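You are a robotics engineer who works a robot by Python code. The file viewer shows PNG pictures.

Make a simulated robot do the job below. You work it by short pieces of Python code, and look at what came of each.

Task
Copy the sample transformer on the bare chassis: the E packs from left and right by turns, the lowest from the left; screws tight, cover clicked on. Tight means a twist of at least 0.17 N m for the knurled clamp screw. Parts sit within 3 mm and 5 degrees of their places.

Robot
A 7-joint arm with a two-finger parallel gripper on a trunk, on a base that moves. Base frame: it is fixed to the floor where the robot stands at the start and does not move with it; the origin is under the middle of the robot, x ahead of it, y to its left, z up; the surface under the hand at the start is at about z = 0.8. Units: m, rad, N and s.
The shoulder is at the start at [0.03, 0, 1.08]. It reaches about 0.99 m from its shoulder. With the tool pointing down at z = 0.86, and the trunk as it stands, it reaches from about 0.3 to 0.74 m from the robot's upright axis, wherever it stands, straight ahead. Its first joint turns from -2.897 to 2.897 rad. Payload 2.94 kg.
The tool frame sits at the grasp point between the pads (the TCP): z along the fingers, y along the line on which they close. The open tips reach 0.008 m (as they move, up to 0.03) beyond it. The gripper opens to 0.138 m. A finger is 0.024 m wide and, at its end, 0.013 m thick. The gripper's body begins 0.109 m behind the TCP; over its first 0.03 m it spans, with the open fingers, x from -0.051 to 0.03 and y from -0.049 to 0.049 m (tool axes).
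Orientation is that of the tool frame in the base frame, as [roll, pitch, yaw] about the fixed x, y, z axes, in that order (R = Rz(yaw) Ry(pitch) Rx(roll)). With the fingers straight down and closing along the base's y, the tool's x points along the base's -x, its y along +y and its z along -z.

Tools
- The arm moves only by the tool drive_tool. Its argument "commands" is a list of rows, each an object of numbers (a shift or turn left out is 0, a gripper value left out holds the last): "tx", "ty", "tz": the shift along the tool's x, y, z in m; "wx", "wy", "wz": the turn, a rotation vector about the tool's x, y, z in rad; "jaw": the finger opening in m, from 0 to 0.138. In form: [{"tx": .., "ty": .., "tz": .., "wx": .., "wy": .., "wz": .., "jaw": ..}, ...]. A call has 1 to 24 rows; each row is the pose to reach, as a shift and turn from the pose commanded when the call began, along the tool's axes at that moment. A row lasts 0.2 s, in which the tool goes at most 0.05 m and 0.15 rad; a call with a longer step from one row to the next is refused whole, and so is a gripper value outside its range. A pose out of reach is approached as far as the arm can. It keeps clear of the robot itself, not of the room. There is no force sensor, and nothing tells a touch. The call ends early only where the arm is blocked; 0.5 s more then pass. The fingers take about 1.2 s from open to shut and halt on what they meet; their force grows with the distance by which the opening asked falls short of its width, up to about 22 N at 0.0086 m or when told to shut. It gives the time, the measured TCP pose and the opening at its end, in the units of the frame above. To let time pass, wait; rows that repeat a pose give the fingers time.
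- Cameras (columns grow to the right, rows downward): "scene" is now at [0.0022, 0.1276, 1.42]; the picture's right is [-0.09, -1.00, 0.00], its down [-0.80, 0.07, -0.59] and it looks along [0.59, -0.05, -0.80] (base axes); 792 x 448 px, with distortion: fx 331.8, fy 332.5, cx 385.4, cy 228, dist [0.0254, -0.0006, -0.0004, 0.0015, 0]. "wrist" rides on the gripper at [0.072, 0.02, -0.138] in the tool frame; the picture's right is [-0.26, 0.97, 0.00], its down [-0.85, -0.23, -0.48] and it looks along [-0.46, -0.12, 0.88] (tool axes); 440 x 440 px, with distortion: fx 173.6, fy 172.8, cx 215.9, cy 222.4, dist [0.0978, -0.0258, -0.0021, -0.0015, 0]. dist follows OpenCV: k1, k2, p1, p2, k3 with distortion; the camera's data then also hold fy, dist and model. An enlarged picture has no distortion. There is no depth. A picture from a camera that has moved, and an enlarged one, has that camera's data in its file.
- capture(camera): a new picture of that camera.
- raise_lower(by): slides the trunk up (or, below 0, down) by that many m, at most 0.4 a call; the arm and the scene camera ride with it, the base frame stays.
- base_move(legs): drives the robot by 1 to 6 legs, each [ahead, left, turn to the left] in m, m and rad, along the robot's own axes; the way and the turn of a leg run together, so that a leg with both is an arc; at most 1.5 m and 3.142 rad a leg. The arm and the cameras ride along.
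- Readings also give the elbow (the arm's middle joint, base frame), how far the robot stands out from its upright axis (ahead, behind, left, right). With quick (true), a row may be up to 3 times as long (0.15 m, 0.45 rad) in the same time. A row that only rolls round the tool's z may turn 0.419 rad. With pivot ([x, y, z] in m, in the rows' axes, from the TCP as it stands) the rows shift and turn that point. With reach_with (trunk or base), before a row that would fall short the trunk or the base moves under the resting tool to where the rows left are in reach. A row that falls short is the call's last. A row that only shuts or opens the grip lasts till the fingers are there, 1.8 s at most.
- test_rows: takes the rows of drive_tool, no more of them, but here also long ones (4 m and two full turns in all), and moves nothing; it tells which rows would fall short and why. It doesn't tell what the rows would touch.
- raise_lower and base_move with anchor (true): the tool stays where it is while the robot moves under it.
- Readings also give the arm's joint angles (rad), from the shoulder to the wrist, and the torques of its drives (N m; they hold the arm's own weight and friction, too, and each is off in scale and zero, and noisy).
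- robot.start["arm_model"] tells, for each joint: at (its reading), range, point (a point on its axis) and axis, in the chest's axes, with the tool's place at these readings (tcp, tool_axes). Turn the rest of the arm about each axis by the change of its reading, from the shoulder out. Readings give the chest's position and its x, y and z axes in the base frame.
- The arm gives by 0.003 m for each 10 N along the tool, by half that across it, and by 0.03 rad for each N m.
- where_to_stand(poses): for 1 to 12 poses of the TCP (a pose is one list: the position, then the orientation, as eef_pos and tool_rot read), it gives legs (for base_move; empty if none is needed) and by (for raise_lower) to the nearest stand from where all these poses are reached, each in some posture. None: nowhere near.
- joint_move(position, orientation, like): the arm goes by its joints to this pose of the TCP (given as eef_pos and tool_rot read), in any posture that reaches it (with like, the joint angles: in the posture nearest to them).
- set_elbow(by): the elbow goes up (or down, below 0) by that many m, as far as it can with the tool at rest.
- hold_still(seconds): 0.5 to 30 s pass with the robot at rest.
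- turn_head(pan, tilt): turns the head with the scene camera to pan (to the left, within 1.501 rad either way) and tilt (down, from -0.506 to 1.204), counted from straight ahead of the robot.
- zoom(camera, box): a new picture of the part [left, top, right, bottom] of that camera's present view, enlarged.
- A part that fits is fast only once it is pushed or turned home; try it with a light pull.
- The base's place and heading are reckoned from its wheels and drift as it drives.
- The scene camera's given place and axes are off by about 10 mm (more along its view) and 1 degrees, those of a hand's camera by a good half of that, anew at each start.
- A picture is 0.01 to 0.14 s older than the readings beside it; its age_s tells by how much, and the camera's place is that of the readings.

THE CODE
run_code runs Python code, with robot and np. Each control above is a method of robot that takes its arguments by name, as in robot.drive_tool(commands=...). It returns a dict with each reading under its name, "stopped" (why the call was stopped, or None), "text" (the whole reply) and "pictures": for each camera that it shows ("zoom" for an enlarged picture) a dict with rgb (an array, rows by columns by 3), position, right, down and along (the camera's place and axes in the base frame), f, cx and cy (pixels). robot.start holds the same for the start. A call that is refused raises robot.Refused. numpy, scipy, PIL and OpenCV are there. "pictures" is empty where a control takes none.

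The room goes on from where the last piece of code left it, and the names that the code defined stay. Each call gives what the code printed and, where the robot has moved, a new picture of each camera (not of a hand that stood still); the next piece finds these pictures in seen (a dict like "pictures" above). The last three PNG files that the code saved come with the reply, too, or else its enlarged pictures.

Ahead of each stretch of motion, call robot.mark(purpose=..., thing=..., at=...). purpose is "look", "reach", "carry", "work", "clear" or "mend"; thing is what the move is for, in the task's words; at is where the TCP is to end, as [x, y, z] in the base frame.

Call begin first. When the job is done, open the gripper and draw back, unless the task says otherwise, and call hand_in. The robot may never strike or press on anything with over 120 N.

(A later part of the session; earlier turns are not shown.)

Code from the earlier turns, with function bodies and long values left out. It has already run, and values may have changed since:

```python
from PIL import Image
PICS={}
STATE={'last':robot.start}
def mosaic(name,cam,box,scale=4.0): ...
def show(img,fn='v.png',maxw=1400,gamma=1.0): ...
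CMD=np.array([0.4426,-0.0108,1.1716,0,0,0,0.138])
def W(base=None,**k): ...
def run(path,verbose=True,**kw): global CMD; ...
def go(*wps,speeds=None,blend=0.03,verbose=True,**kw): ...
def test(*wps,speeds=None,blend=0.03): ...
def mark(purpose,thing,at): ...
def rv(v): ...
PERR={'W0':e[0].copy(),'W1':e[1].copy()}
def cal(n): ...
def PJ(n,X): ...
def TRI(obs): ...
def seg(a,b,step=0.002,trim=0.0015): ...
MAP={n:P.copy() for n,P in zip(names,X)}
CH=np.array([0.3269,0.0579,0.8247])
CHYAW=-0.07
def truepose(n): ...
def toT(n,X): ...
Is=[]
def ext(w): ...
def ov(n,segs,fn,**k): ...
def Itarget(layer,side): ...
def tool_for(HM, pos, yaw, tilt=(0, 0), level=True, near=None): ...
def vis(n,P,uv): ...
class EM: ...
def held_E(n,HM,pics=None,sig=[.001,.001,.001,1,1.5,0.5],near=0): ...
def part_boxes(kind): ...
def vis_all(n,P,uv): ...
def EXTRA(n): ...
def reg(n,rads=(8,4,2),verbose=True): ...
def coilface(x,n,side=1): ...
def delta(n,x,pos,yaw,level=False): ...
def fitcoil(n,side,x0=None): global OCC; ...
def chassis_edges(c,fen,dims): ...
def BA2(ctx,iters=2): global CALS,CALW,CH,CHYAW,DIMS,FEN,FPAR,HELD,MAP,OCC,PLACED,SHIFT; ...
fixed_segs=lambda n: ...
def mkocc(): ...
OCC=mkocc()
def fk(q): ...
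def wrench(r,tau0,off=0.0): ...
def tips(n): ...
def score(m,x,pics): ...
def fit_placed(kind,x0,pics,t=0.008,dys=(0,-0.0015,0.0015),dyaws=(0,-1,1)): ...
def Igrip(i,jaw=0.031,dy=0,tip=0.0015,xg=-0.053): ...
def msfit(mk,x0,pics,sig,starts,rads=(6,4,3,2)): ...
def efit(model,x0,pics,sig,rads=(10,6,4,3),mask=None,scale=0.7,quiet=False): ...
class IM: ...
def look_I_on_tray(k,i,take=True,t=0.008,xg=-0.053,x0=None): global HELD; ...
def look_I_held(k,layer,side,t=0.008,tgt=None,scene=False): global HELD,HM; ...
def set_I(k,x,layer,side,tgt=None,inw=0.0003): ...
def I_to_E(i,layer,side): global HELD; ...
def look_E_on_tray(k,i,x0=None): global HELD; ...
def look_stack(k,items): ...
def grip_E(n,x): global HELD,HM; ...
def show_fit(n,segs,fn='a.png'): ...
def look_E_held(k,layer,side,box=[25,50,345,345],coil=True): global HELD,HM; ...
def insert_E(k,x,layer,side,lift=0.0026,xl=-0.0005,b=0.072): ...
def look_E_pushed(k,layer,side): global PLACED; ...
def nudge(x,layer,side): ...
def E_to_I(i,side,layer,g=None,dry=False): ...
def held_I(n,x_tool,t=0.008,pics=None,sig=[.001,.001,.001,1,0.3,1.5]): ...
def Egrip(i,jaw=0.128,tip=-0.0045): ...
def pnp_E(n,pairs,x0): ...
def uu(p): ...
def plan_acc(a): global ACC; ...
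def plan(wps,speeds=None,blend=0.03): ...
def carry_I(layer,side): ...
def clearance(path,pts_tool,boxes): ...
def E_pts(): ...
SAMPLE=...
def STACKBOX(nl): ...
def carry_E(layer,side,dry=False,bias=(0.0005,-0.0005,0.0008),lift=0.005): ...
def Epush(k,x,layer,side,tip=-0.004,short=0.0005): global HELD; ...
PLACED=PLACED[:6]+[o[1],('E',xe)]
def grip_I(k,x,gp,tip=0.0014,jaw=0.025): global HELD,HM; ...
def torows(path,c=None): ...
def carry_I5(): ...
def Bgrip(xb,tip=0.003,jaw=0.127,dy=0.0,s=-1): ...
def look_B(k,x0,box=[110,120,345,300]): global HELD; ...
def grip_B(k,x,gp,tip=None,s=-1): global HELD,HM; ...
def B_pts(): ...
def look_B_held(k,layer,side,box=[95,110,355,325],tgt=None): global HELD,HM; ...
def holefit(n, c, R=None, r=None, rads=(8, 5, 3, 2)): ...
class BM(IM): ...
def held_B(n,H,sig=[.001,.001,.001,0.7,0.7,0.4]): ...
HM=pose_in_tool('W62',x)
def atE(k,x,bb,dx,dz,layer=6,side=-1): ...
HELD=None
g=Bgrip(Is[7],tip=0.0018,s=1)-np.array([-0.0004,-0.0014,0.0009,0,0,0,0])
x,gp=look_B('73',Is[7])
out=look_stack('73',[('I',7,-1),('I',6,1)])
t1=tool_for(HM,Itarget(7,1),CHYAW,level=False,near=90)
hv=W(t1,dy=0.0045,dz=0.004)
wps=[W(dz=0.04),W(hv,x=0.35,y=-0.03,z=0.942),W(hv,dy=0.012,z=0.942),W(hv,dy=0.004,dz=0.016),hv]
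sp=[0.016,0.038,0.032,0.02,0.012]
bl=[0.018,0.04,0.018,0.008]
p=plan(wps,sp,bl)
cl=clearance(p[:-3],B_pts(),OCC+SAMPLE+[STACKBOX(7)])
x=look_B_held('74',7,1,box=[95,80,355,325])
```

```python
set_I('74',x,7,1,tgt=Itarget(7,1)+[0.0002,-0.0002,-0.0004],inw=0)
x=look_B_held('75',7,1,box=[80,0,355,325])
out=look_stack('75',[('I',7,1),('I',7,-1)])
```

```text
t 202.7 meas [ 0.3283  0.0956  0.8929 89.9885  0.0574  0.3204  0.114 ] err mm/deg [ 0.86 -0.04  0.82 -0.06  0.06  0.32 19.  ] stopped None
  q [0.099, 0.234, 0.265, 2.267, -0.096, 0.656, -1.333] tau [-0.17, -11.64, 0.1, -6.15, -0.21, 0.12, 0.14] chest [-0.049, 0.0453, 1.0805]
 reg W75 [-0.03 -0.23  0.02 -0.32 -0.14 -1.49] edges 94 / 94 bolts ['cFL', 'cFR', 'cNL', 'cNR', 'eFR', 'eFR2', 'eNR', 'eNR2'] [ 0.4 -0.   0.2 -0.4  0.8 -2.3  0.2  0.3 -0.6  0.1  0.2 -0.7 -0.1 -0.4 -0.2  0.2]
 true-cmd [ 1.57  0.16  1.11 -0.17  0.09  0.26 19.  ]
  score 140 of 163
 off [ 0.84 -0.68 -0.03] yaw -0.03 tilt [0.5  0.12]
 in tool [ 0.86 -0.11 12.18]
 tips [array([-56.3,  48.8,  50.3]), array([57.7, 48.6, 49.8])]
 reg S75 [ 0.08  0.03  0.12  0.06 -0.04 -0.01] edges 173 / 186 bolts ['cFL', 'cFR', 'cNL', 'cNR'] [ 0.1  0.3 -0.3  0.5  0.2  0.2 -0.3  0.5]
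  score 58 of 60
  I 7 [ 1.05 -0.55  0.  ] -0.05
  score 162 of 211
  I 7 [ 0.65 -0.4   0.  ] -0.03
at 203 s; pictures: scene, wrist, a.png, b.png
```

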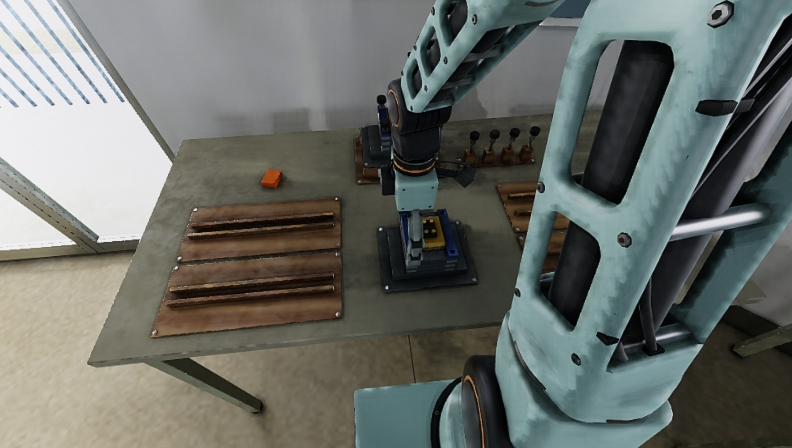

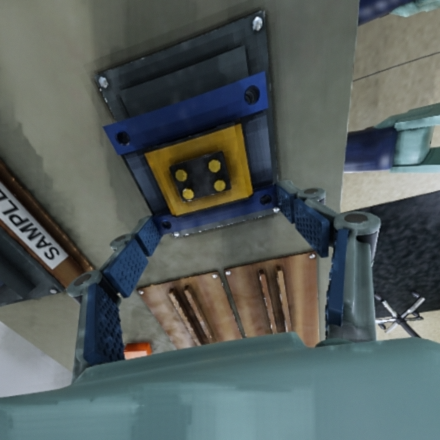

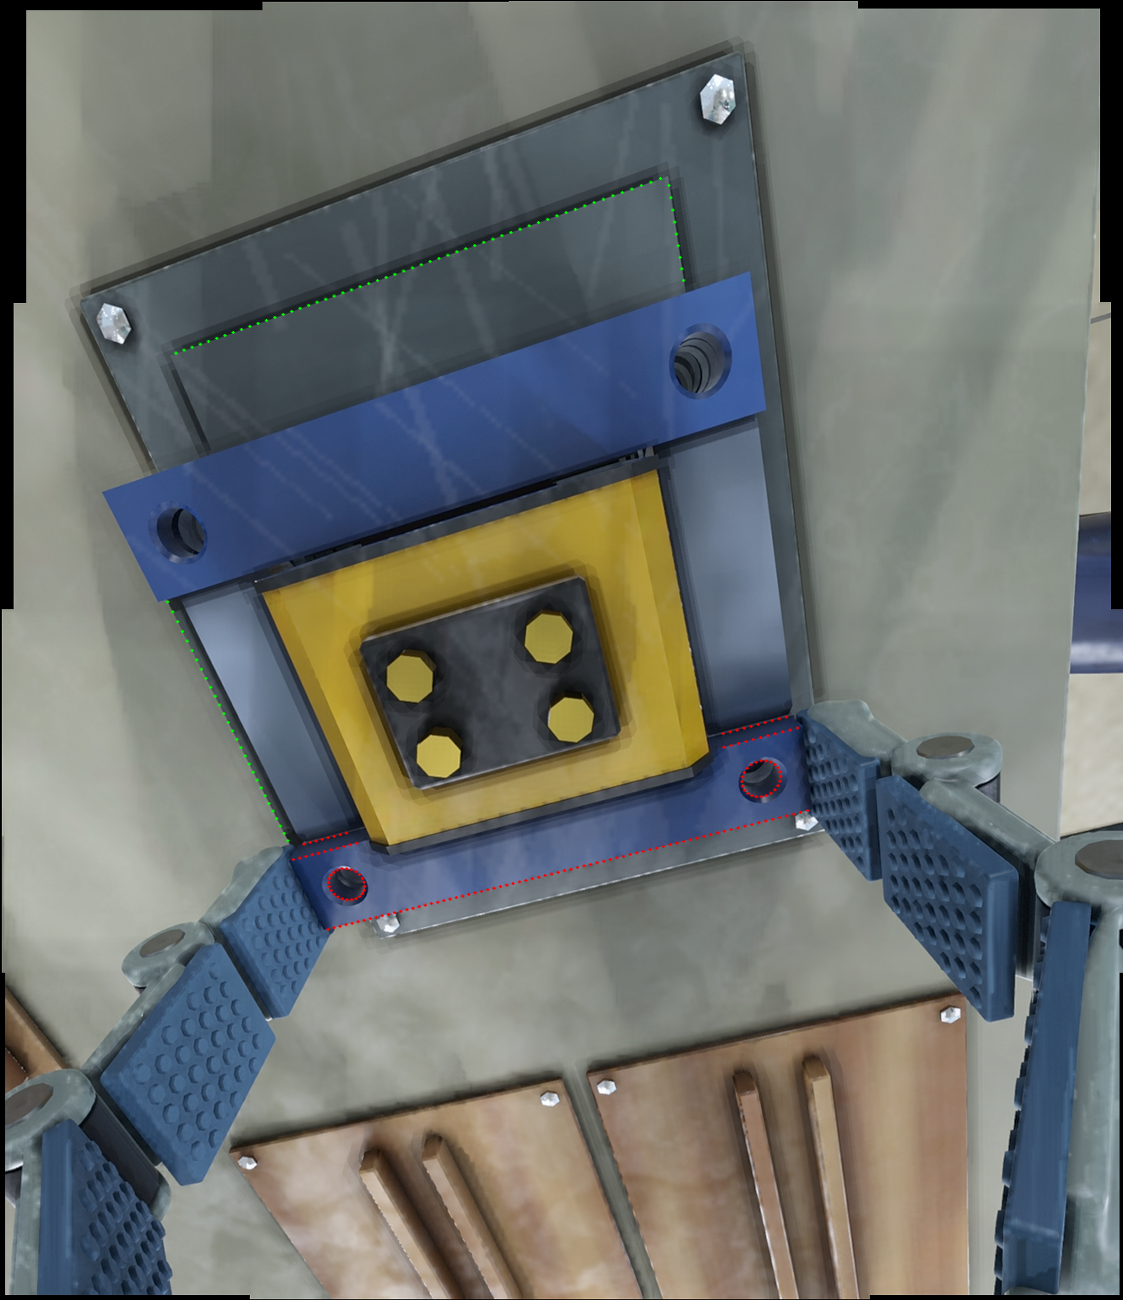

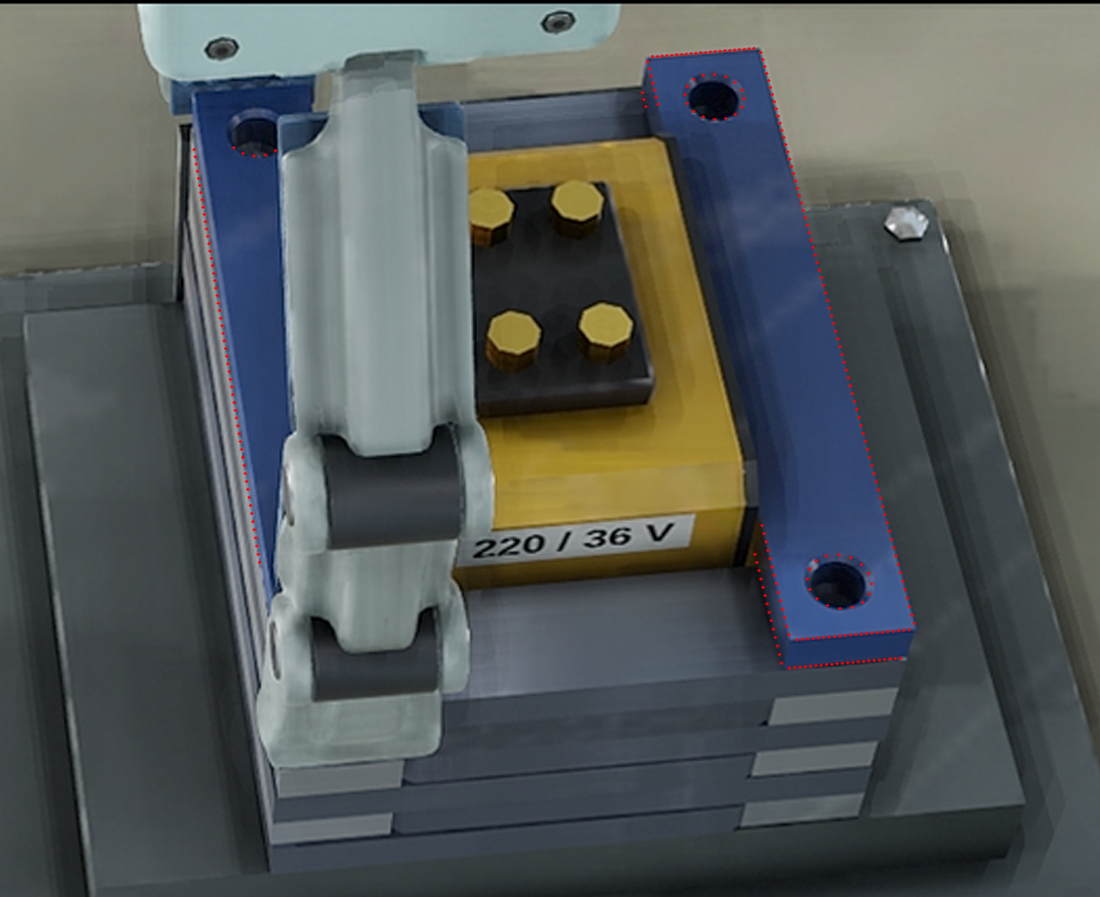

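```python
XL=x.copy()
for n in ['w_scr','s_scr','W0','S0','W1','S1','S3','W3','S56b','S73b','w_sam','w_I']:
    p_=PICS[n];print(n,p_['rgb'].shape,np.round(cal(n)[0],4),round(p_['f']),n in PERR and np.round(PERR[n]*1e3,2),np.round(PJ(n,np.array([[0.596,-0.10,0.90],[0.596,-0.25,0.843]])).ravel()))
show('w_scr','a.png',gamma=0.7);show('s_scr','b.png',gamma=0.7);print({k:np.round(v,4) for k,v in MAP.items()})
```

```text
w_scr (440, 440, 3) [0.3754 0.0087 1.3055] 974 False [346. 243.  97. 253.]
s_scr (447, 792, 3) [0.0028 0.1265 1.4114] 2479 False [200. 135. 614. 237.]
W0 (1617, 2064, 3) [0.3763 0.0086 1.3054] 868 [ 0.84 -0.18 -0.16  0.26 -0.08 -1.72] [ 923. 1076.  701. 1085.]
S0 (1883, 2427, 3) [0.0034 0.1259 1.4114] 1659 [ 0.56 -0.65 -0.06  0.2  -0.09 -0.18] [1739.  731. 2016.  799.]
W1 (1752, 1705, 3) [0.584  0.3592 1.0782] 868 [ 0.51 -0.69  0.05 -0.29  0.14  0.2 ] [ -78. 1524.  -90. 1523.]
S1 (994, 1135, 3) [0.0037 0.1262 1.4114] 1659 [ 0.69 -0.46 -0.01  0.02  0.08 -0.36] [131.  91. 409. 159.]
S3 (1245, 2475, 3) [-0.0453  0.1705  1.411 ] 1659 [ 0.25  0.12  0.02 -0.23  0.23  0.01] [1611.  217. 1874.  287.]
W3 (1254, 1858, 3) [0.2361 0.077  1.0921] 781 [-0.22 -0.37 -0.16  0.04  0.44  0.59] [ 740. 1210.  511. 1157.]
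S56b (442, 783, 3) [-0.0461  0.1706  1.4112] 1991 [ 0.12  0.09  0.07 -0.01  0.02  0.05] [258. 145. 574. 229.]
S73b (442, 783, 3) [-0.0461  0.1705  1.4111] 1991 [ 0.15  0.02  0.05 -0.08  0.01  0.03] [258. 145. 573. 229.]
w_sam (440, 440, 3) [0.3754 0.0087 1.3055] 807 False [ -73.  274. -279.  281.]
w_I (440, 440, 3) [0.3754 0.0087 1.3055] 480 False [479. 477. 357. 481.]
{'cFL': array([0.401 , 0.1459, 0.8087]), 'cFR': array([ 0.401 , -0.0304,  0.8086]), 'cNL': array([0.2552, 0.1461, 0.8084]), 'cNR': array([ 0.2551, -0.0304,  0.8086]), 'hFL': array([0.3744, 0.0959, 0.824 ]), 'hFR': array([0.374 , 0.0195, 0.8238]), 'hNL': array([0.2793, 0.0964, 0.824 ]), 'hNR': array([0.2793, 0.02  , 0.8243]), 'eFR': array([0.5063, 0.2447, 0.8065]), 'eFR2': array([0.3702, 0.2447, 0.8065]), 'eNR': array([0.3463, 0.2447, 0.8065]), 'sNL': array([0.56  , 0.1861, 0.8072]), 'sNR': array([ 0.5603, -0.0312,  0.8068]), 'sFL': array([0.7369, 0.1854, 0.8068]), 'tNL': array([0.5751, 0.1658, 0.8485]), 'tNR': array([ 0.5755, -0.011 ,  0.8476]), 'tFL': array([0.7217, 0.1654, 0.8476]), 'i1': array([ 0.5057, -0.1595,  0.8067]), 'i2': array([ 0.5058, -0.3855,  0.8067]), 'i3': array([ 0.3699, -0.1593,  0.8066]), 'i4': array([ 0.3698, -0.3856,  0.8067]), 'i5': array([ 0.346 , -0.1594,  0.8066]), 'i6': array([ 0.3459, -0.3855,  0.8067]), 'i7': array([ 0.2098, -0.3855,  0.8066]), 'k1': array([ 0.6096, -0.083 ,  0.8066]), 'k2': array([ 0.5861, -0.0823,  0.8066]), 'k3': array([ 0.5862, -0.2725,  0.8066]), 'E3f': array([0.4857, 0.3358, 0.8248]), 'E3w1': array([0.4576, 0.3261, 0.8249]), 'E3w2': array([0.4763, 0.3259, 0.8249]), 'gNL': array([0.675 , 0.3191, 0.8965]), 'gNR': array([0.67  , 0.3059, 0.8965]), 'gFL': array([0.6975, 0.3107, 0.8965]), 'gFR': array([0.6927, 0.2974, 0.8965]), 'eNR2': array([0.2103, 0.2449, 0.8067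]), 'eFL2': array([0.3705, 0.5807, 0.8066]), 'eNL': array([0.3466, 0.5808, 0.8067]), 'eNL2': array([0.2107, 0.5808, 0.8067]), 'i8': array([ 0.2099, -0.1592,  0.8067])}
at 203 s; pictures: a.png, b.png
```

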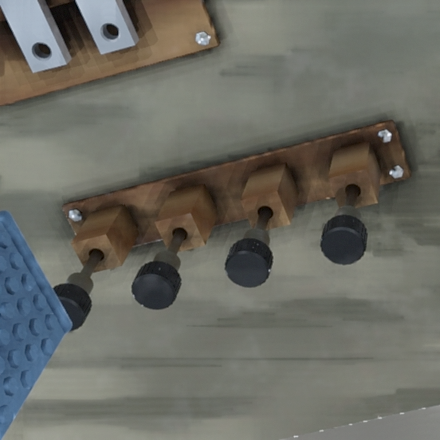

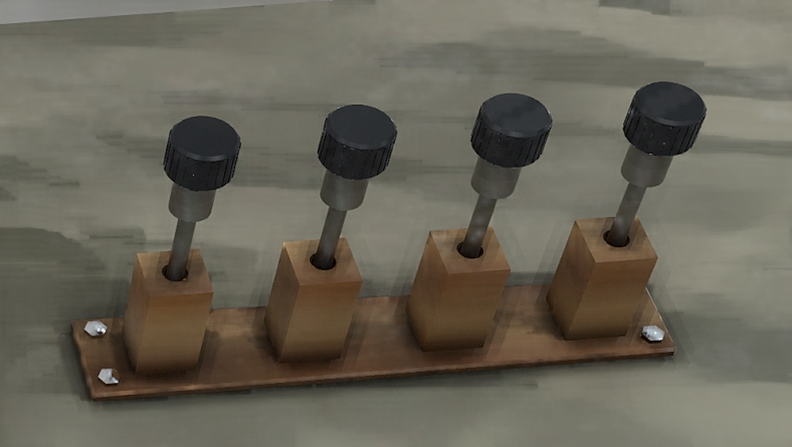

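```python
PERR['w_scr']=PERR['W0'].copy();PERR['s_scr']=PERR['S0'].copy()
def hitcyl(o,D,r,z0,z1):
    # rays o+t*D (t in 0..0.985) in the screw frame against a cylinder
    t=np.linspace(0.55,0.992,300)[None,:,None];X=o+t*D[:,None,:]
    return ((np.hypot(X[...,0],X[...,1])<r)&(X[...,2]>z0)&(X[...,2]<z1)).any(1)
class SM:
    # x = head-top centre (3), rx, ry (deg), Rh, Hh, Rc, Hc, Rs, L (shown length from the head top)
    def __init__(s,tip=False,top=True): s.c={};s.tip=tip;s.top=top
    def raw(s,x,n):
        R=rv([np.radians(x[3]),np.radians(x[4]),0]);o=np.array(x[:3]);C=R.T@(cal(n)[0]-o);a0=np.arctan2(C[1],C[0]);d=np.hypot(C[0],C[1])
        Rh,Hh,Rc,Hc,Rs,L=x[5:11];out=[]
        def P(r,a,z): return np.array([r*np.cos(a0+a),r*np.sin(a0+a),z])
        def lines(r,z0,z1,k):
            a=np.arccos(min(1,r/d));zs=np.linspace(z0,z1,k+1)
            return [(P(r,g*a,zs[i]),P(r,g*a,zs[i+1])) for g in(1,-1) for i in range(k)]
        def arc(r,z,a1,a2,k):
            aa=np.radians(np.linspace(a1,a2,k+1));r=r/np.cos((aa[1]-aa[0])/2);return [(P(r,aa[i],z),P(r,aa[i+1],z)) for i in range(k)]
        if s.top: out+=arc(Rh-0.0005,-0.0003,95,265,20)
        out+=lines(Rh,-0.0015,-Hh+0.0015,6)+arc(Rh-0.0002,-Hh+0.0002,-80,80,20)
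        out+=lines(Rc,-Hh-0.001,-Hh-Hc+0.001,8)+arc(Rc,-Hh-Hc,-80,80,12)
        out+=lines(Rs,-Hh-Hc-0.001,-L+0.002,30 if s.tip else 14)
        if s.tip: out+=arc(Rs,-L,-70,70,6)
        if n not in s.c:
            M=np.array([(a+b)/2 for a,b in out]);D=M-C
            s.c[n]=~(hitcyl(C,D,Rh+0.0005,-Hh-0.0003,0)&(M[:,2]<-Hh-0.0005))&~(hitcyl(C,D,Rc+0.0005,-Hh-Hc-0.0003,-Hh)&(M[:,2]<-Hh-Hc-0.0005))
        return [(o+R@a,o+R@b) for (a,b),k in zip(out,s.c[n]) if k]
    def __call__(s,x,n): return [seg(a,b,step=1,trim=0) for a,b in s.raw(x,n)]
tops={'s_scr':[(203,137),(358,125),(513,114),(666,101)],'w_scr':[(344,243),(248,267),(156,290),(66,312)],'S73b':[(262,146),(382,137),(501,128),(621,119)]}
holes={'s_scr':[(175,272),(323,260),(469,249),(617,237)],'w_scr':[(353,192),(265,214),(179,237),(96,258)],'S73b':[(235,255),(350,247),(464,238),(577,229)]}
for i in range(4):
    print(TRI([(n,tops[n][i]) for n in tops]),TRI([(n,holes[n][i]) for n in holes]))
```

```text
(array([ 0.5966, -0.1018,  0.8989]), [0.0, 0.0003, 0.0003]) (array([ 0.5997, -0.1031,  0.8396]), [0.0001, 0.0002, 0.0002])
(array([ 0.5972, -0.1516,  0.8986]), [0.0002, 0.0002, 0.0004]) (array([ 0.5999, -0.1536,  0.8393]), [0.0002, 0.0001, 0.0003])
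(array([ 0.5978, -0.2014,  0.898 ]), [0.0002, 0.0006, 0.0006]) (array([ 0.6014, -0.2047,  0.8379]), [0.0006, 0.0003, 0.0003])
(array([ 0.5978, -0.2509,  0.8982]), [0.0002, 0.0011, 0.0011]) (array([ 0.6015, -0.2551,  0.8381]), [0.0002, 0.0001, 0.0001])
at 203 s; pictures: none, as the robot has not moved
```

```python
def notholder(n,P,uv): return vis(n,P,uv)
SC=[]
pics=['s_scr','w_scr','S73b','S56b','W3']
for i in range(4):
    t=TRI([(n,tops[n][i]) for n in tops])[0]
    x0=np.array([*t,0,2.5,0.010,0.012,0.006,0.014,0.0025,0.056]);x0[3:5]=[-1.5,-2.5]
    best=None
    for d in [(0,0),(1,0),(-1,0),(0,1),(0,-1)]:
        m=SM();xx=x0.copy();xx[3:5]+=d
        xx=efit(m,xx,pics,[.002,.002,.002,3,3,.0005,.001,.0005,.001,.0003,0],rads=(7,4,3,2),mask=vis,quiet=True);s=score(m,xx,pics)
        if best is None or s>best[0]: best=(s,xx,m)
    SC.append(best[1]);print(i,round(best[0]),np.round(best[1][:3],4),np.round(best[1][3:5],2),np.round(best[1][5:]*1e3,2))
ims=[]
for n in ['s_scr','w_scr','W3']:
    segs=sum([SM()(x_,n) for x_ in SC],[]);ims.append(ov(n,segs,None,gamma=0.7,pad=30,maxw=1500))
for im,f in zip(ims,'abc'): Image.fromarray(im).save(f+'.png')
```

```text
0 375 [ 0.5994 -0.1035  0.8965] [ 0.15 -0.17] [11.17 12.49  6.86 16.25  2.91 56.  ]
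1 327 [ 0.5993 -0.1534  0.8966] [-0.   -0.33] [11.19 12.46  6.88 16.3   2.92 56.  ]
2 325 [ 0.5992 -0.2033  0.8966] [ 0.05 -0.03] [11.2  12.41  6.88 16.25  2.92 56.  ]
3 301 [ 0.5992 -0.2533  0.8967] [0.19 0.28] [11.2  12.5   6.87 16.14  2.89 56.  ]
at 203 s; pictures: a.png, b.png, c.png
```

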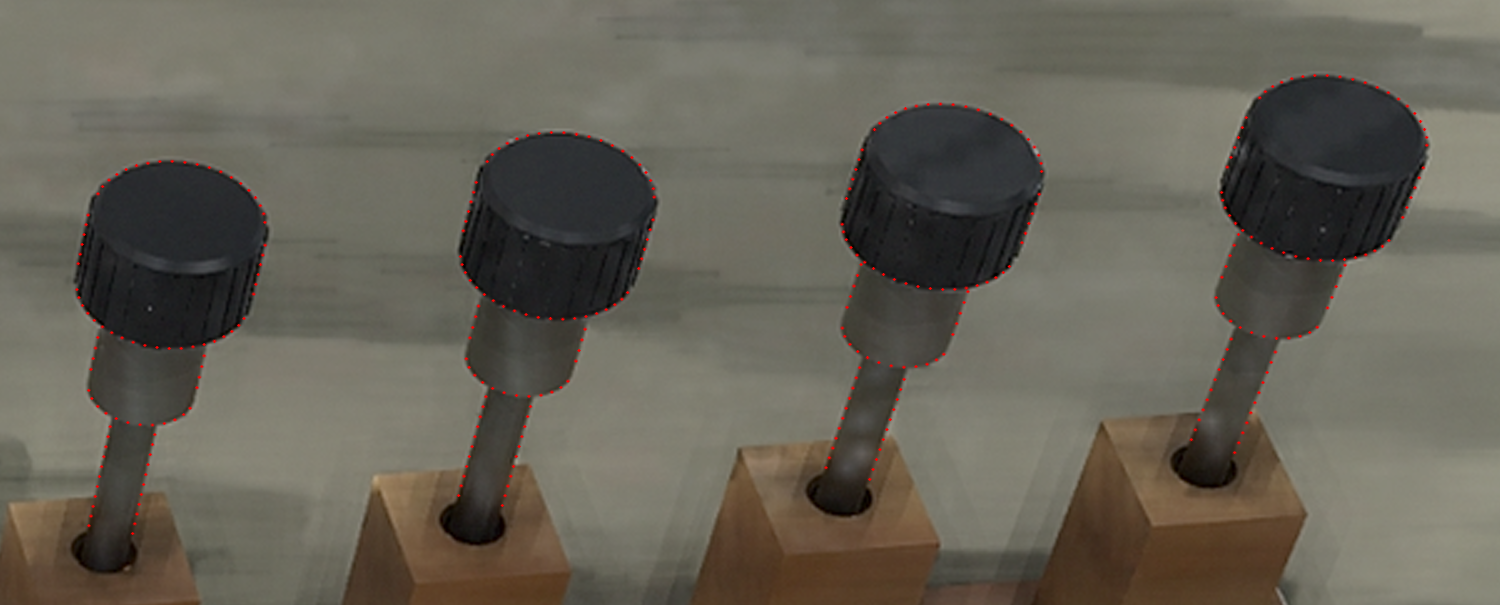

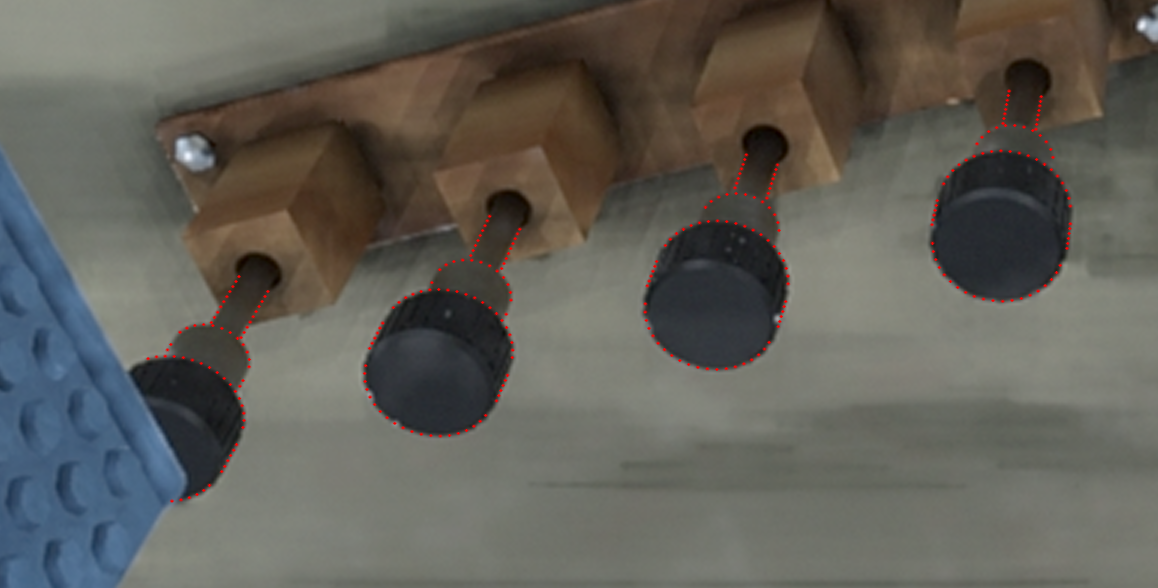

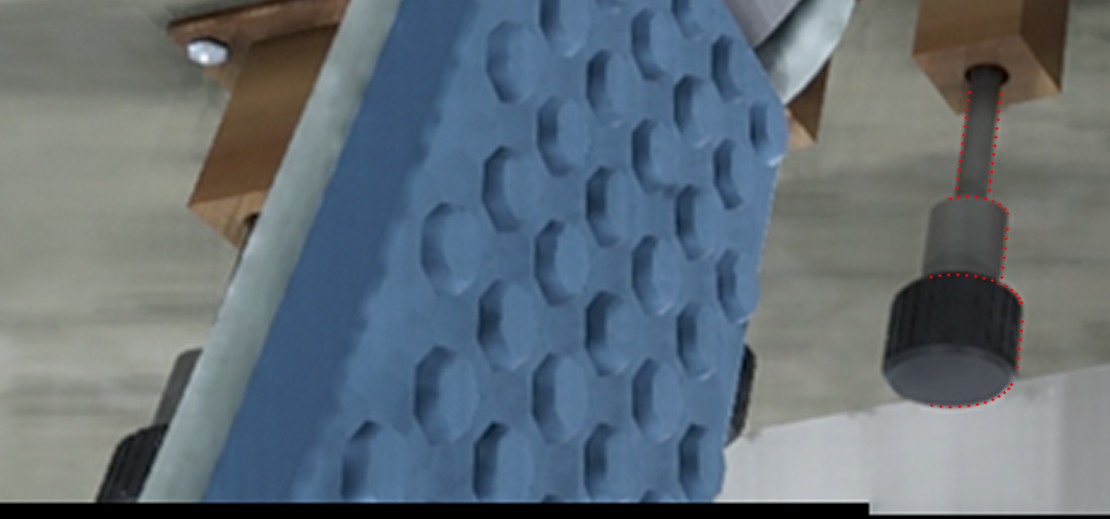

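```python
print(robot.start['arm_model'])
go(W(dx=-0.0007,dy=0.0005),speeds=0.003)
x=look_B_held('76',7,1,box=[80,0,355,325])
out=look_stack('76',[('I',7,1)])
```

```text
{'at': [-0.32446, 0.07994, -0.37839, 1.57341, 0.02967, 1.49383, -0.05515], 'range': [[-2.86234, 2.86234], [-1.46608, 2.05949], [-2.56563, 2.56563], [0.03491, 2.56563], [-2.86234, 2.86234], [-2.00713, 2.00713], [-3.00197, 3.00197]], 'point': [[0.03, 0.0, -0.14], [0.03, 0.0, 0.0], [0.0382, 0.0027, 0.1077], [0.0913, 0.0073, 0.3563], [0.2055, 0.002, 0.3818], [0.4424, -0.0111, 0.3635], [0.4424, -0.0111, 0.2935]], 'axis': [[0.0, 0.0, -1.0], [-0.3187, 0.9478, 0.0], [0.0757, 0.0254, 0.9968], [0.0528, 0.9982, -0.0295], [0.9955, -0.0549, -0.0768], [0.0551, 0.9985, 0.0001], [0.0002, 0.0001, -1.0]], 'slides': [False, False, False, False, False, False, False], 'tcp': [0.4425, -0.0111, 0.0915], 'tool_axes': [[-1.0, 0.0, -0.0002], [0.0, 1.0, 0.0001], [0.0002, 0.0001, -1.0]]}
t 203.1 meas [ 0.3272  0.0956  0.8917 89.7593  0.0586  0.3202  0.114 ] err mm/deg [ 0.46 -0.54 -0.38 -0.29  0.06  0.32 19.  ] stopped None
  q [0.096, 0.234, 0.265, 2.267, -0.098, 0.656, -1.328] tau [-0.06, -11.47, 0.28, -6.01, 0.13, 0.05, 0.01] chest [-0.0491, 0.0452, 1.0805]
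 reg W76 [ 0.61  0.13  0.13 -0.39 -0.29  0.3 ] edges 94 / 94 bolts ['cFL', 'cFR', 'cNL', 'cNR', 'eFR', 'eFR2', 'eNR', 'eNR2'] [ 0.5  0.4  0.  -0.1  0.  -1.1  0.2  0.  -0.3  0.2  0.4 -0.8  0.3 -0.5 -0.1 -0. ]
 true-cmd [ 1.38 -0.32  0.86 -0.23 -0.    0.33 19.  ]
  score 143 of 164
 off [-0.07 -0.66 -0.3 ] yaw -0.15 tilt [0.32 0.08]
 in tool [ 0.85 -0.1  12.19]
 tips [array([-57.2,  48.9,  50.1]), array([56.8, 48.5, 49.5])]
 reg S76 [ 0.07  0.08  0.14  0.07 -0.04  0.01] edges 173 / 186 bolts ['cFL', 'cFR', 'cNL', 'cNR'] [ 0.1  0.3 -0.1  0.5  0.3  0.3 -0.2  0.4]
  score 57 of 62
  I 7 [0.27 0.34 0.  ] -0.09
at 203 s; pictures: scene, wrist, a.png, b.png
```

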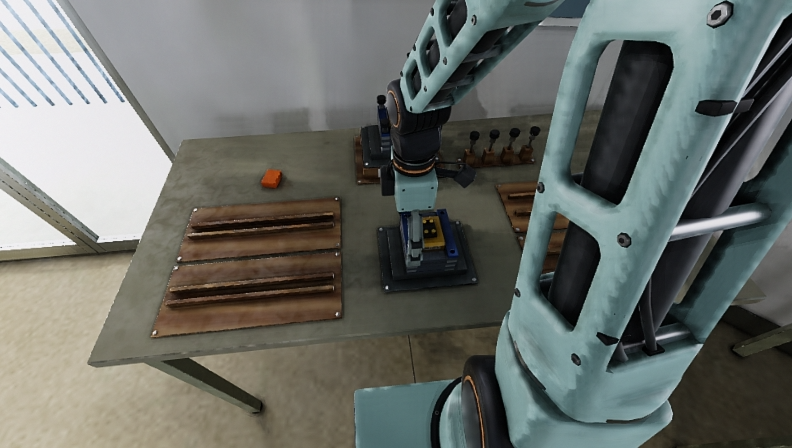

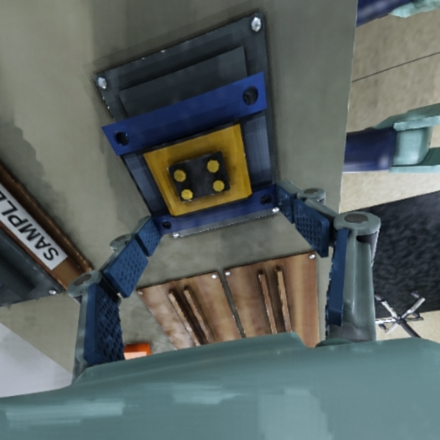

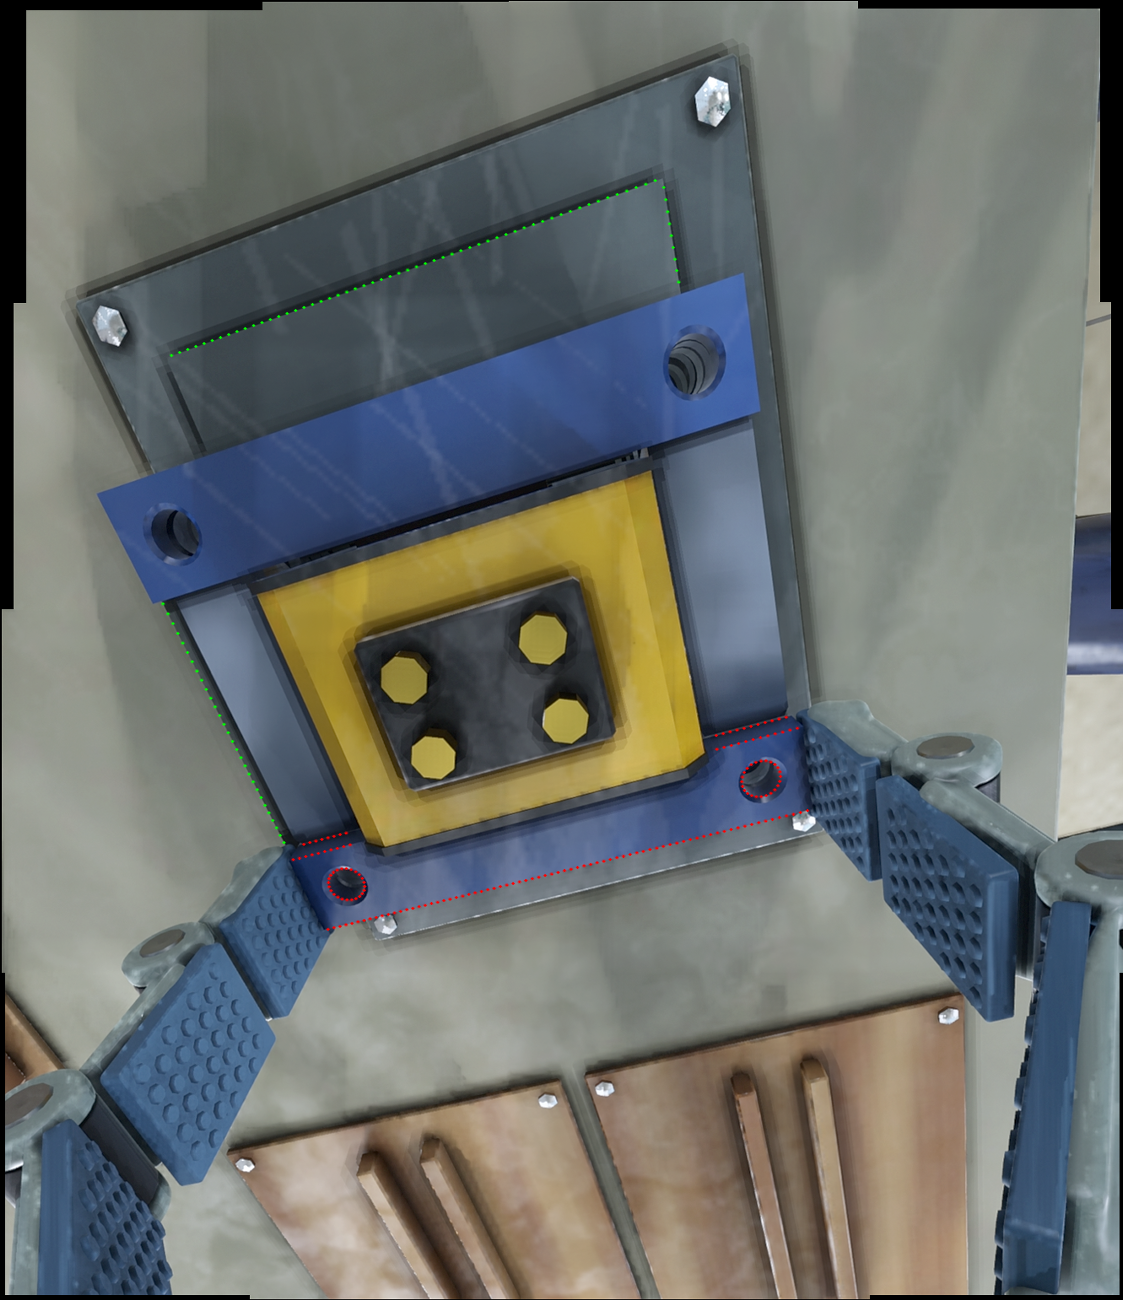

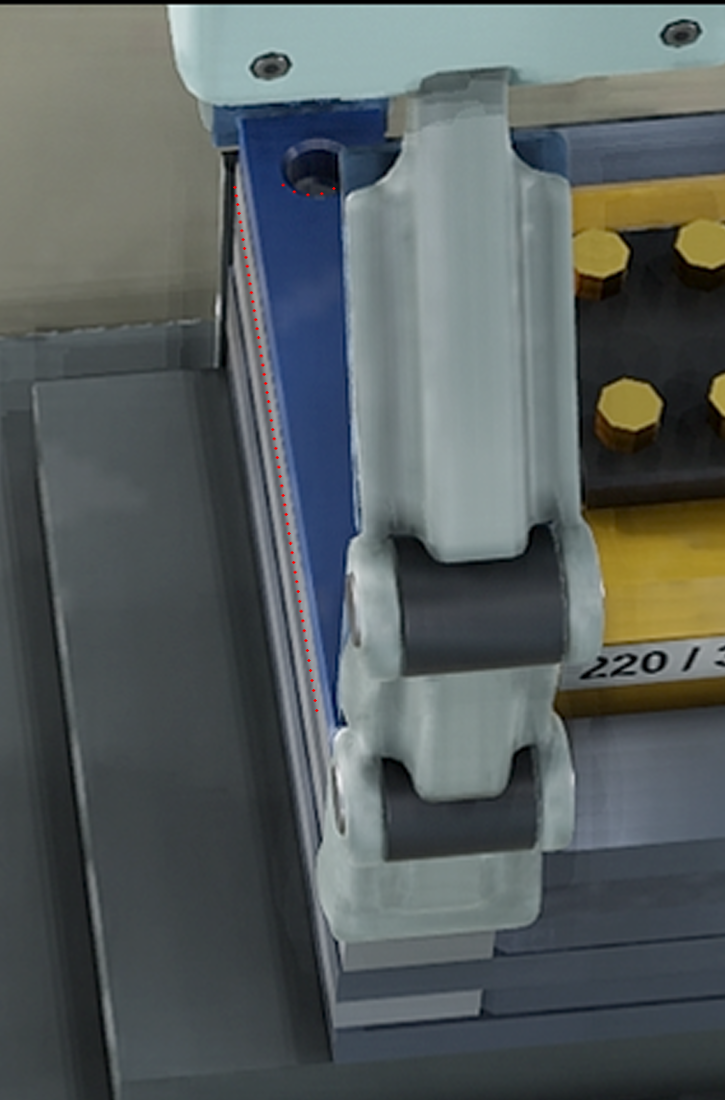

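```python
PLACED.append(('I',np.array([x[0],x[1],Itarget(7,1)[2],x[3],0,0])))
SH=np.array([0.0112,0.0125,0.00688,0.01625,0.00291])
GD=0.011
def Sgrip(i,yaw=110,jaw=0.036): return W(p=[SC[i][0],SC[i][1],SC[i][2]-GD+ext(0.022)],yaw=yaw,tx=0,ty=0,jaw=jaw)
def look_S(k,x0,box=[165,175,275,285],L=0.056,scene=None):
    global HELD
    HELD=None;n='W'+k;mosaic(n,'wrist',box,6);reg(n);print(' true-cmd',np.round((truepose(n)-CMD)*[1e3,1e3,1e3,1,1,1,1e3],2))
    pics=[n]
    x0=np.array([*x0[:3],0,0,*SH,L]);st=[np.r_[a,b,0,np.zeros(8)] for a in(-0.001,0,0.001) for b in(-0.001,0,0.001)]
    x,m=msfit(SM,x0,pics,[.0015,.0015,.0005,0.3,0.3,0,0,0,0,0,0],st,rads=(8,5,3,2));gp=toT(n,x[:3])
    print(' head top in tool mm',np.round(gp*1e3,2),'depth',round((ext(0.022)-gp[2])*1e3,2),'vs map',np.round((x-x0)[:3]*1e3,2),'tilt',np.round(x[3:5],2))
    ov(n,m(x,n),'a.png',maxw=800,gamma=0.6,pad=90);return x,gp
g=Sgrip(0)-np.array([0,-0.0008,0.0003,0,0,0,0])
wps=[W(dz=0.03,jaw=0.127),W(x=0.37,y=0.065,z=0.955,dyaw=3),W(g,dz=0.035),g];sp=[0.022,0.045,0.047,0.016];bl=[0.015,0.03,0.02]
p=plan(wps,sp,bl);i=np.argmax(p[:,0]>0.375);p[:i,6]=0.127;p[i:,6]=0.036;print(np.round(p,4))
test(*wps,speeds=sp,blend=bl)
```

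```text
[[  0.3267   0.0961   0.8981  90.0513   0.       0.       0.127 ]
 [  0.3276   0.0955   0.9151  90.1108   0.       0.       0.127 ]
 [  0.3431   0.0843   0.9345  91.1874   0.       0.       0.127 ]
 [  0.3716   0.0638   0.9512  93.1941   0.       0.       0.127 ]
 [  0.4075   0.0376   0.9541  95.8252   0.       0.       0.036 ]
 [  0.4439   0.011    0.9533  98.5107   0.       0.       0.036 ]
 [  0.4802  -0.0156   0.9524 101.1963   0.       0.       0.036 ]
 [  0.5166  -0.0421   0.9515 103.8818   0.       0.       0.036 ]
 [  0.5528  -0.0686   0.9507 106.5608   0.       0.       0.036 ]
 [  0.5835  -0.091    0.9499 108.825    0.       0.       0.036 ]
 [  0.5992  -0.1025   0.9358 109.985    0.       0.       0.036 ]
 [  0.5994  -0.1027   0.9207 110.       0.       0.       0.036 ]
 [  0.5994  -0.1027   0.9146 110.       0.       0.       0.036 ]]
13 rows: every row is in reach
at 203 s; pictures: scene, wrist
```

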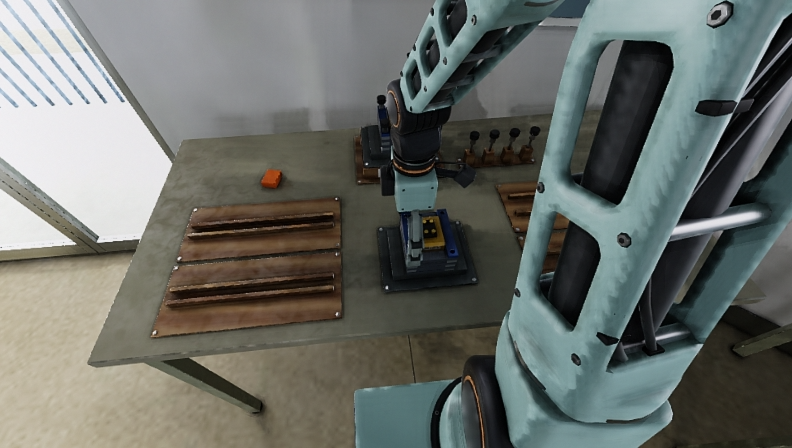

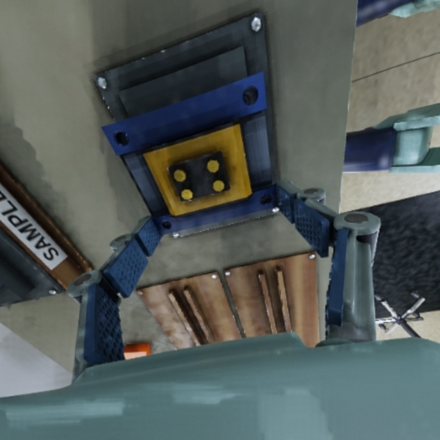

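```python
mark('clear','clamp bar (left)',W(dz=0.03));run([W(jaw=0.127)],verbose=False);HELD=None
mark('reach','clamp screw 1',g);run(p)
x,gp=look_S('77',SC[0])
```

```text
t 206.9 meas [  0.5989  -0.1043   0.914  109.8127  -0.0309   0.0859   0.0361] err mm/deg [-0.48 -1.64 -0.57 -0.19 -0.03  0.09  0.1 ] stopped None
  q [0.344, 0.888, 0.215, 1.066, -0.178, 1.206, -2.059] tau [-0.6, -22.08, 1.32, -8.33, -0.01, -0.01, 0.09] chest [-0.0492, 0.0452, 1.0805]
 reg W77 [ 0.06 -0.24 -0.29 -0.14  0.05 -0.05] edges 0 / 0 bolts ['sNR', 'tNR', 'k1'] [ 0.4 -0.1 -0.8 -0.2  6.7  5.8]
 true-cmd [ 1.01 -1.6  -0.45 -0.18  0.01  0.02  0.1 ]
  score 43 of 64
 head top in tool mm [-0.21  0.23 17.68] depth 11.7 vs map [ 0.71 -0.67 -0.04] tilt [0.19 0.78]
at 207 s; pictures: scene, wrist, a.png
```

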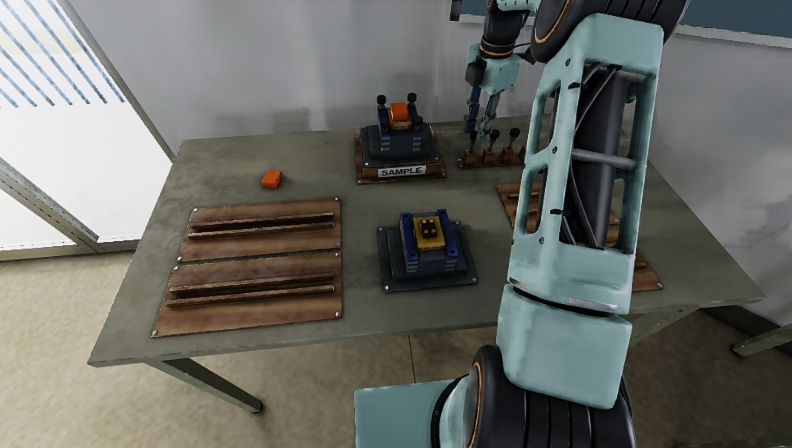

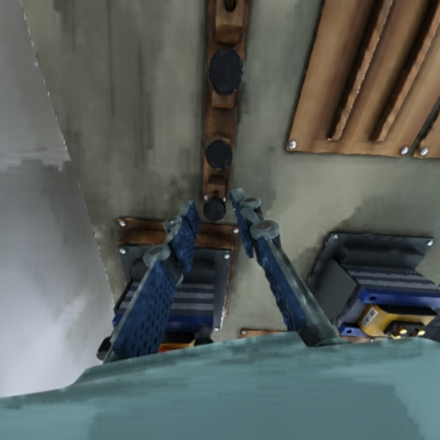

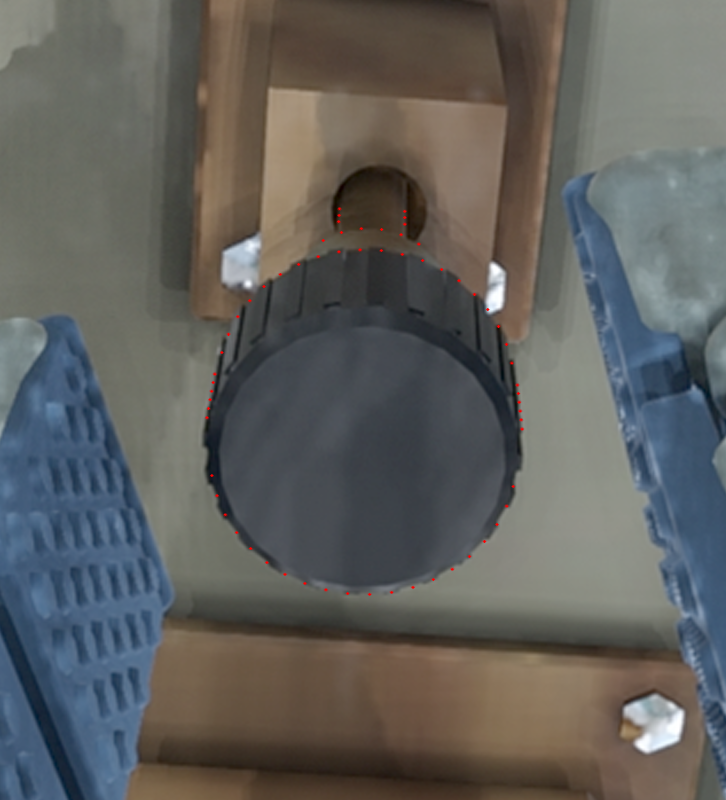

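```python
mosaic('S77','scene',[372,195,485,295],6);reg('S77')
BL={}
for side in(1,-1):
    xx,m=msfit(BM,[*Itarget(7,side),CHYAW,0,0],['S77'],[.001,.001,0,0.5,0,0],[np.array([a,b,0,0,0,0]) for a in(0,0.0006) for b in(-0.0007,0,0.0005)]);BL[side]=xx;print(side,np.round((xx[:3]-Itarget(7,side))*1e3,2),xx[3])
ov('S77',BM()(BL[1],'S77')+BM()(BL[-1],'S77'),'b.png',gamma=0.7,pad=90,maxw=1100)
HOLE={'NL':CH+[-0.0475+0.0002,0.038-0.0001,0.056],'FL':CH+[0.0475+0.0002,0.038-0.0001,0.056],'NR':CH+[-0.0475+0.0003,-0.038-0.0003,0.056],'FR':CH+[0.0475+0.0003,-0.038-0.0003,0.056]}
GP=gp.copy();LS=0.096
run([W(jaw=0.0)]);print(STATE['last']['gripper_width'])
hv=W(p=HOLE['NL']+[0,0,0.004+LS+GP[2]],yaw=150)
wps=[W(dz=0.062),W(x=0.50,y=-0.045,z=1.035,yaw=122),W(hv,z=1.035),hv];sp=[0.016,0.035,0.035,0.014];bl=[0.012,0.05,0.02]
p=plan(wps,sp,bl);print(np.round(p,4));test(*wps,speeds=sp,blend=bl)
```

```text
reg S77 [ 0.1   0.03  0.06  0.02 -0.05 -0.1 ] edges 204 / 219 bolts ['cFL', 'cFR', 'cNL', 'cNR'] [ 0.   0.  -0.1  0.1  0.2  0.2 -0.2  0.6]
  score 208 of 264
1 [-0.22 -0.35  0.  ] -0.18102006997841916
  score 180 of 227
-1 [ 0.54 -0.37  0.  ] -0.0367289949562325
t 207.7 meas [  0.5992  -0.1039   0.9137 109.8127  -0.0309   0.0859   0.0219] err mm/deg [-0.18 -1.24 -0.87 -0.19 -0.03  0.09 21.9 ] stopped None
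  q [0.342, 0.888, 0.215, 1.068, -0.178, 1.204, -2.058] tau [-0.41, -22.91, 1.48, -8.81, 0.08, 0.06, 0.06] chest [-0.0491, 0.0451, 1.0805]
0.0219
[[  0.5994  -0.1027   0.9216 110.       0.       0.       0.    ]
 [  0.5994  -0.1027   0.9372 110.       0.       0.       0.    ]
 [  0.5994  -0.1027   0.9531 110.       0.       0.       0.    ]
 [  0.5989  -0.1024   0.9695 110.0531   0.       0.       0.    ]
 [  0.5801  -0.0915   0.9879 112.3323   0.       0.       0.    ]
 [  0.5532  -0.0759   1.0037 115.5766   0.       0.       0.    ]
 [  0.5261  -0.0601   1.019  118.8513   0.       0.       0.    ]
 [  0.4978  -0.043    1.0297 122.3489   0.       0.       0.    ]
 [  0.4685  -0.0248   1.0346 126.026    0.       0.       0.    ]
 [  0.4392  -0.006    1.035  129.7719   0.       0.       0.    ]
 [  0.4099   0.0128   1.035  133.5208   0.       0.       0.    ]
 [  0.3805   0.0316   1.035  137.2697   0.       0.       0.    ]
 [  0.3512   0.0505   1.035  141.0186   0.       0.       0.    ]
 [  0.3219   0.0693   1.035  144.7675   0.       0.       0.    ]
 [  0.2928   0.0879   1.0345 148.4777   0.       0.       0.    ]
 [  0.281    0.0955   1.0193 149.9894   0.       0.       0.    ]
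 [  0.2809   0.0955   1.0053 150.       0.       0.       0.    ]
 [  0.2809   0.0955   0.9987 150.       0.       0.       0.    ]]
18 rows: every row is in reach
at 208 s; pictures: scene, wrist, b.png
```

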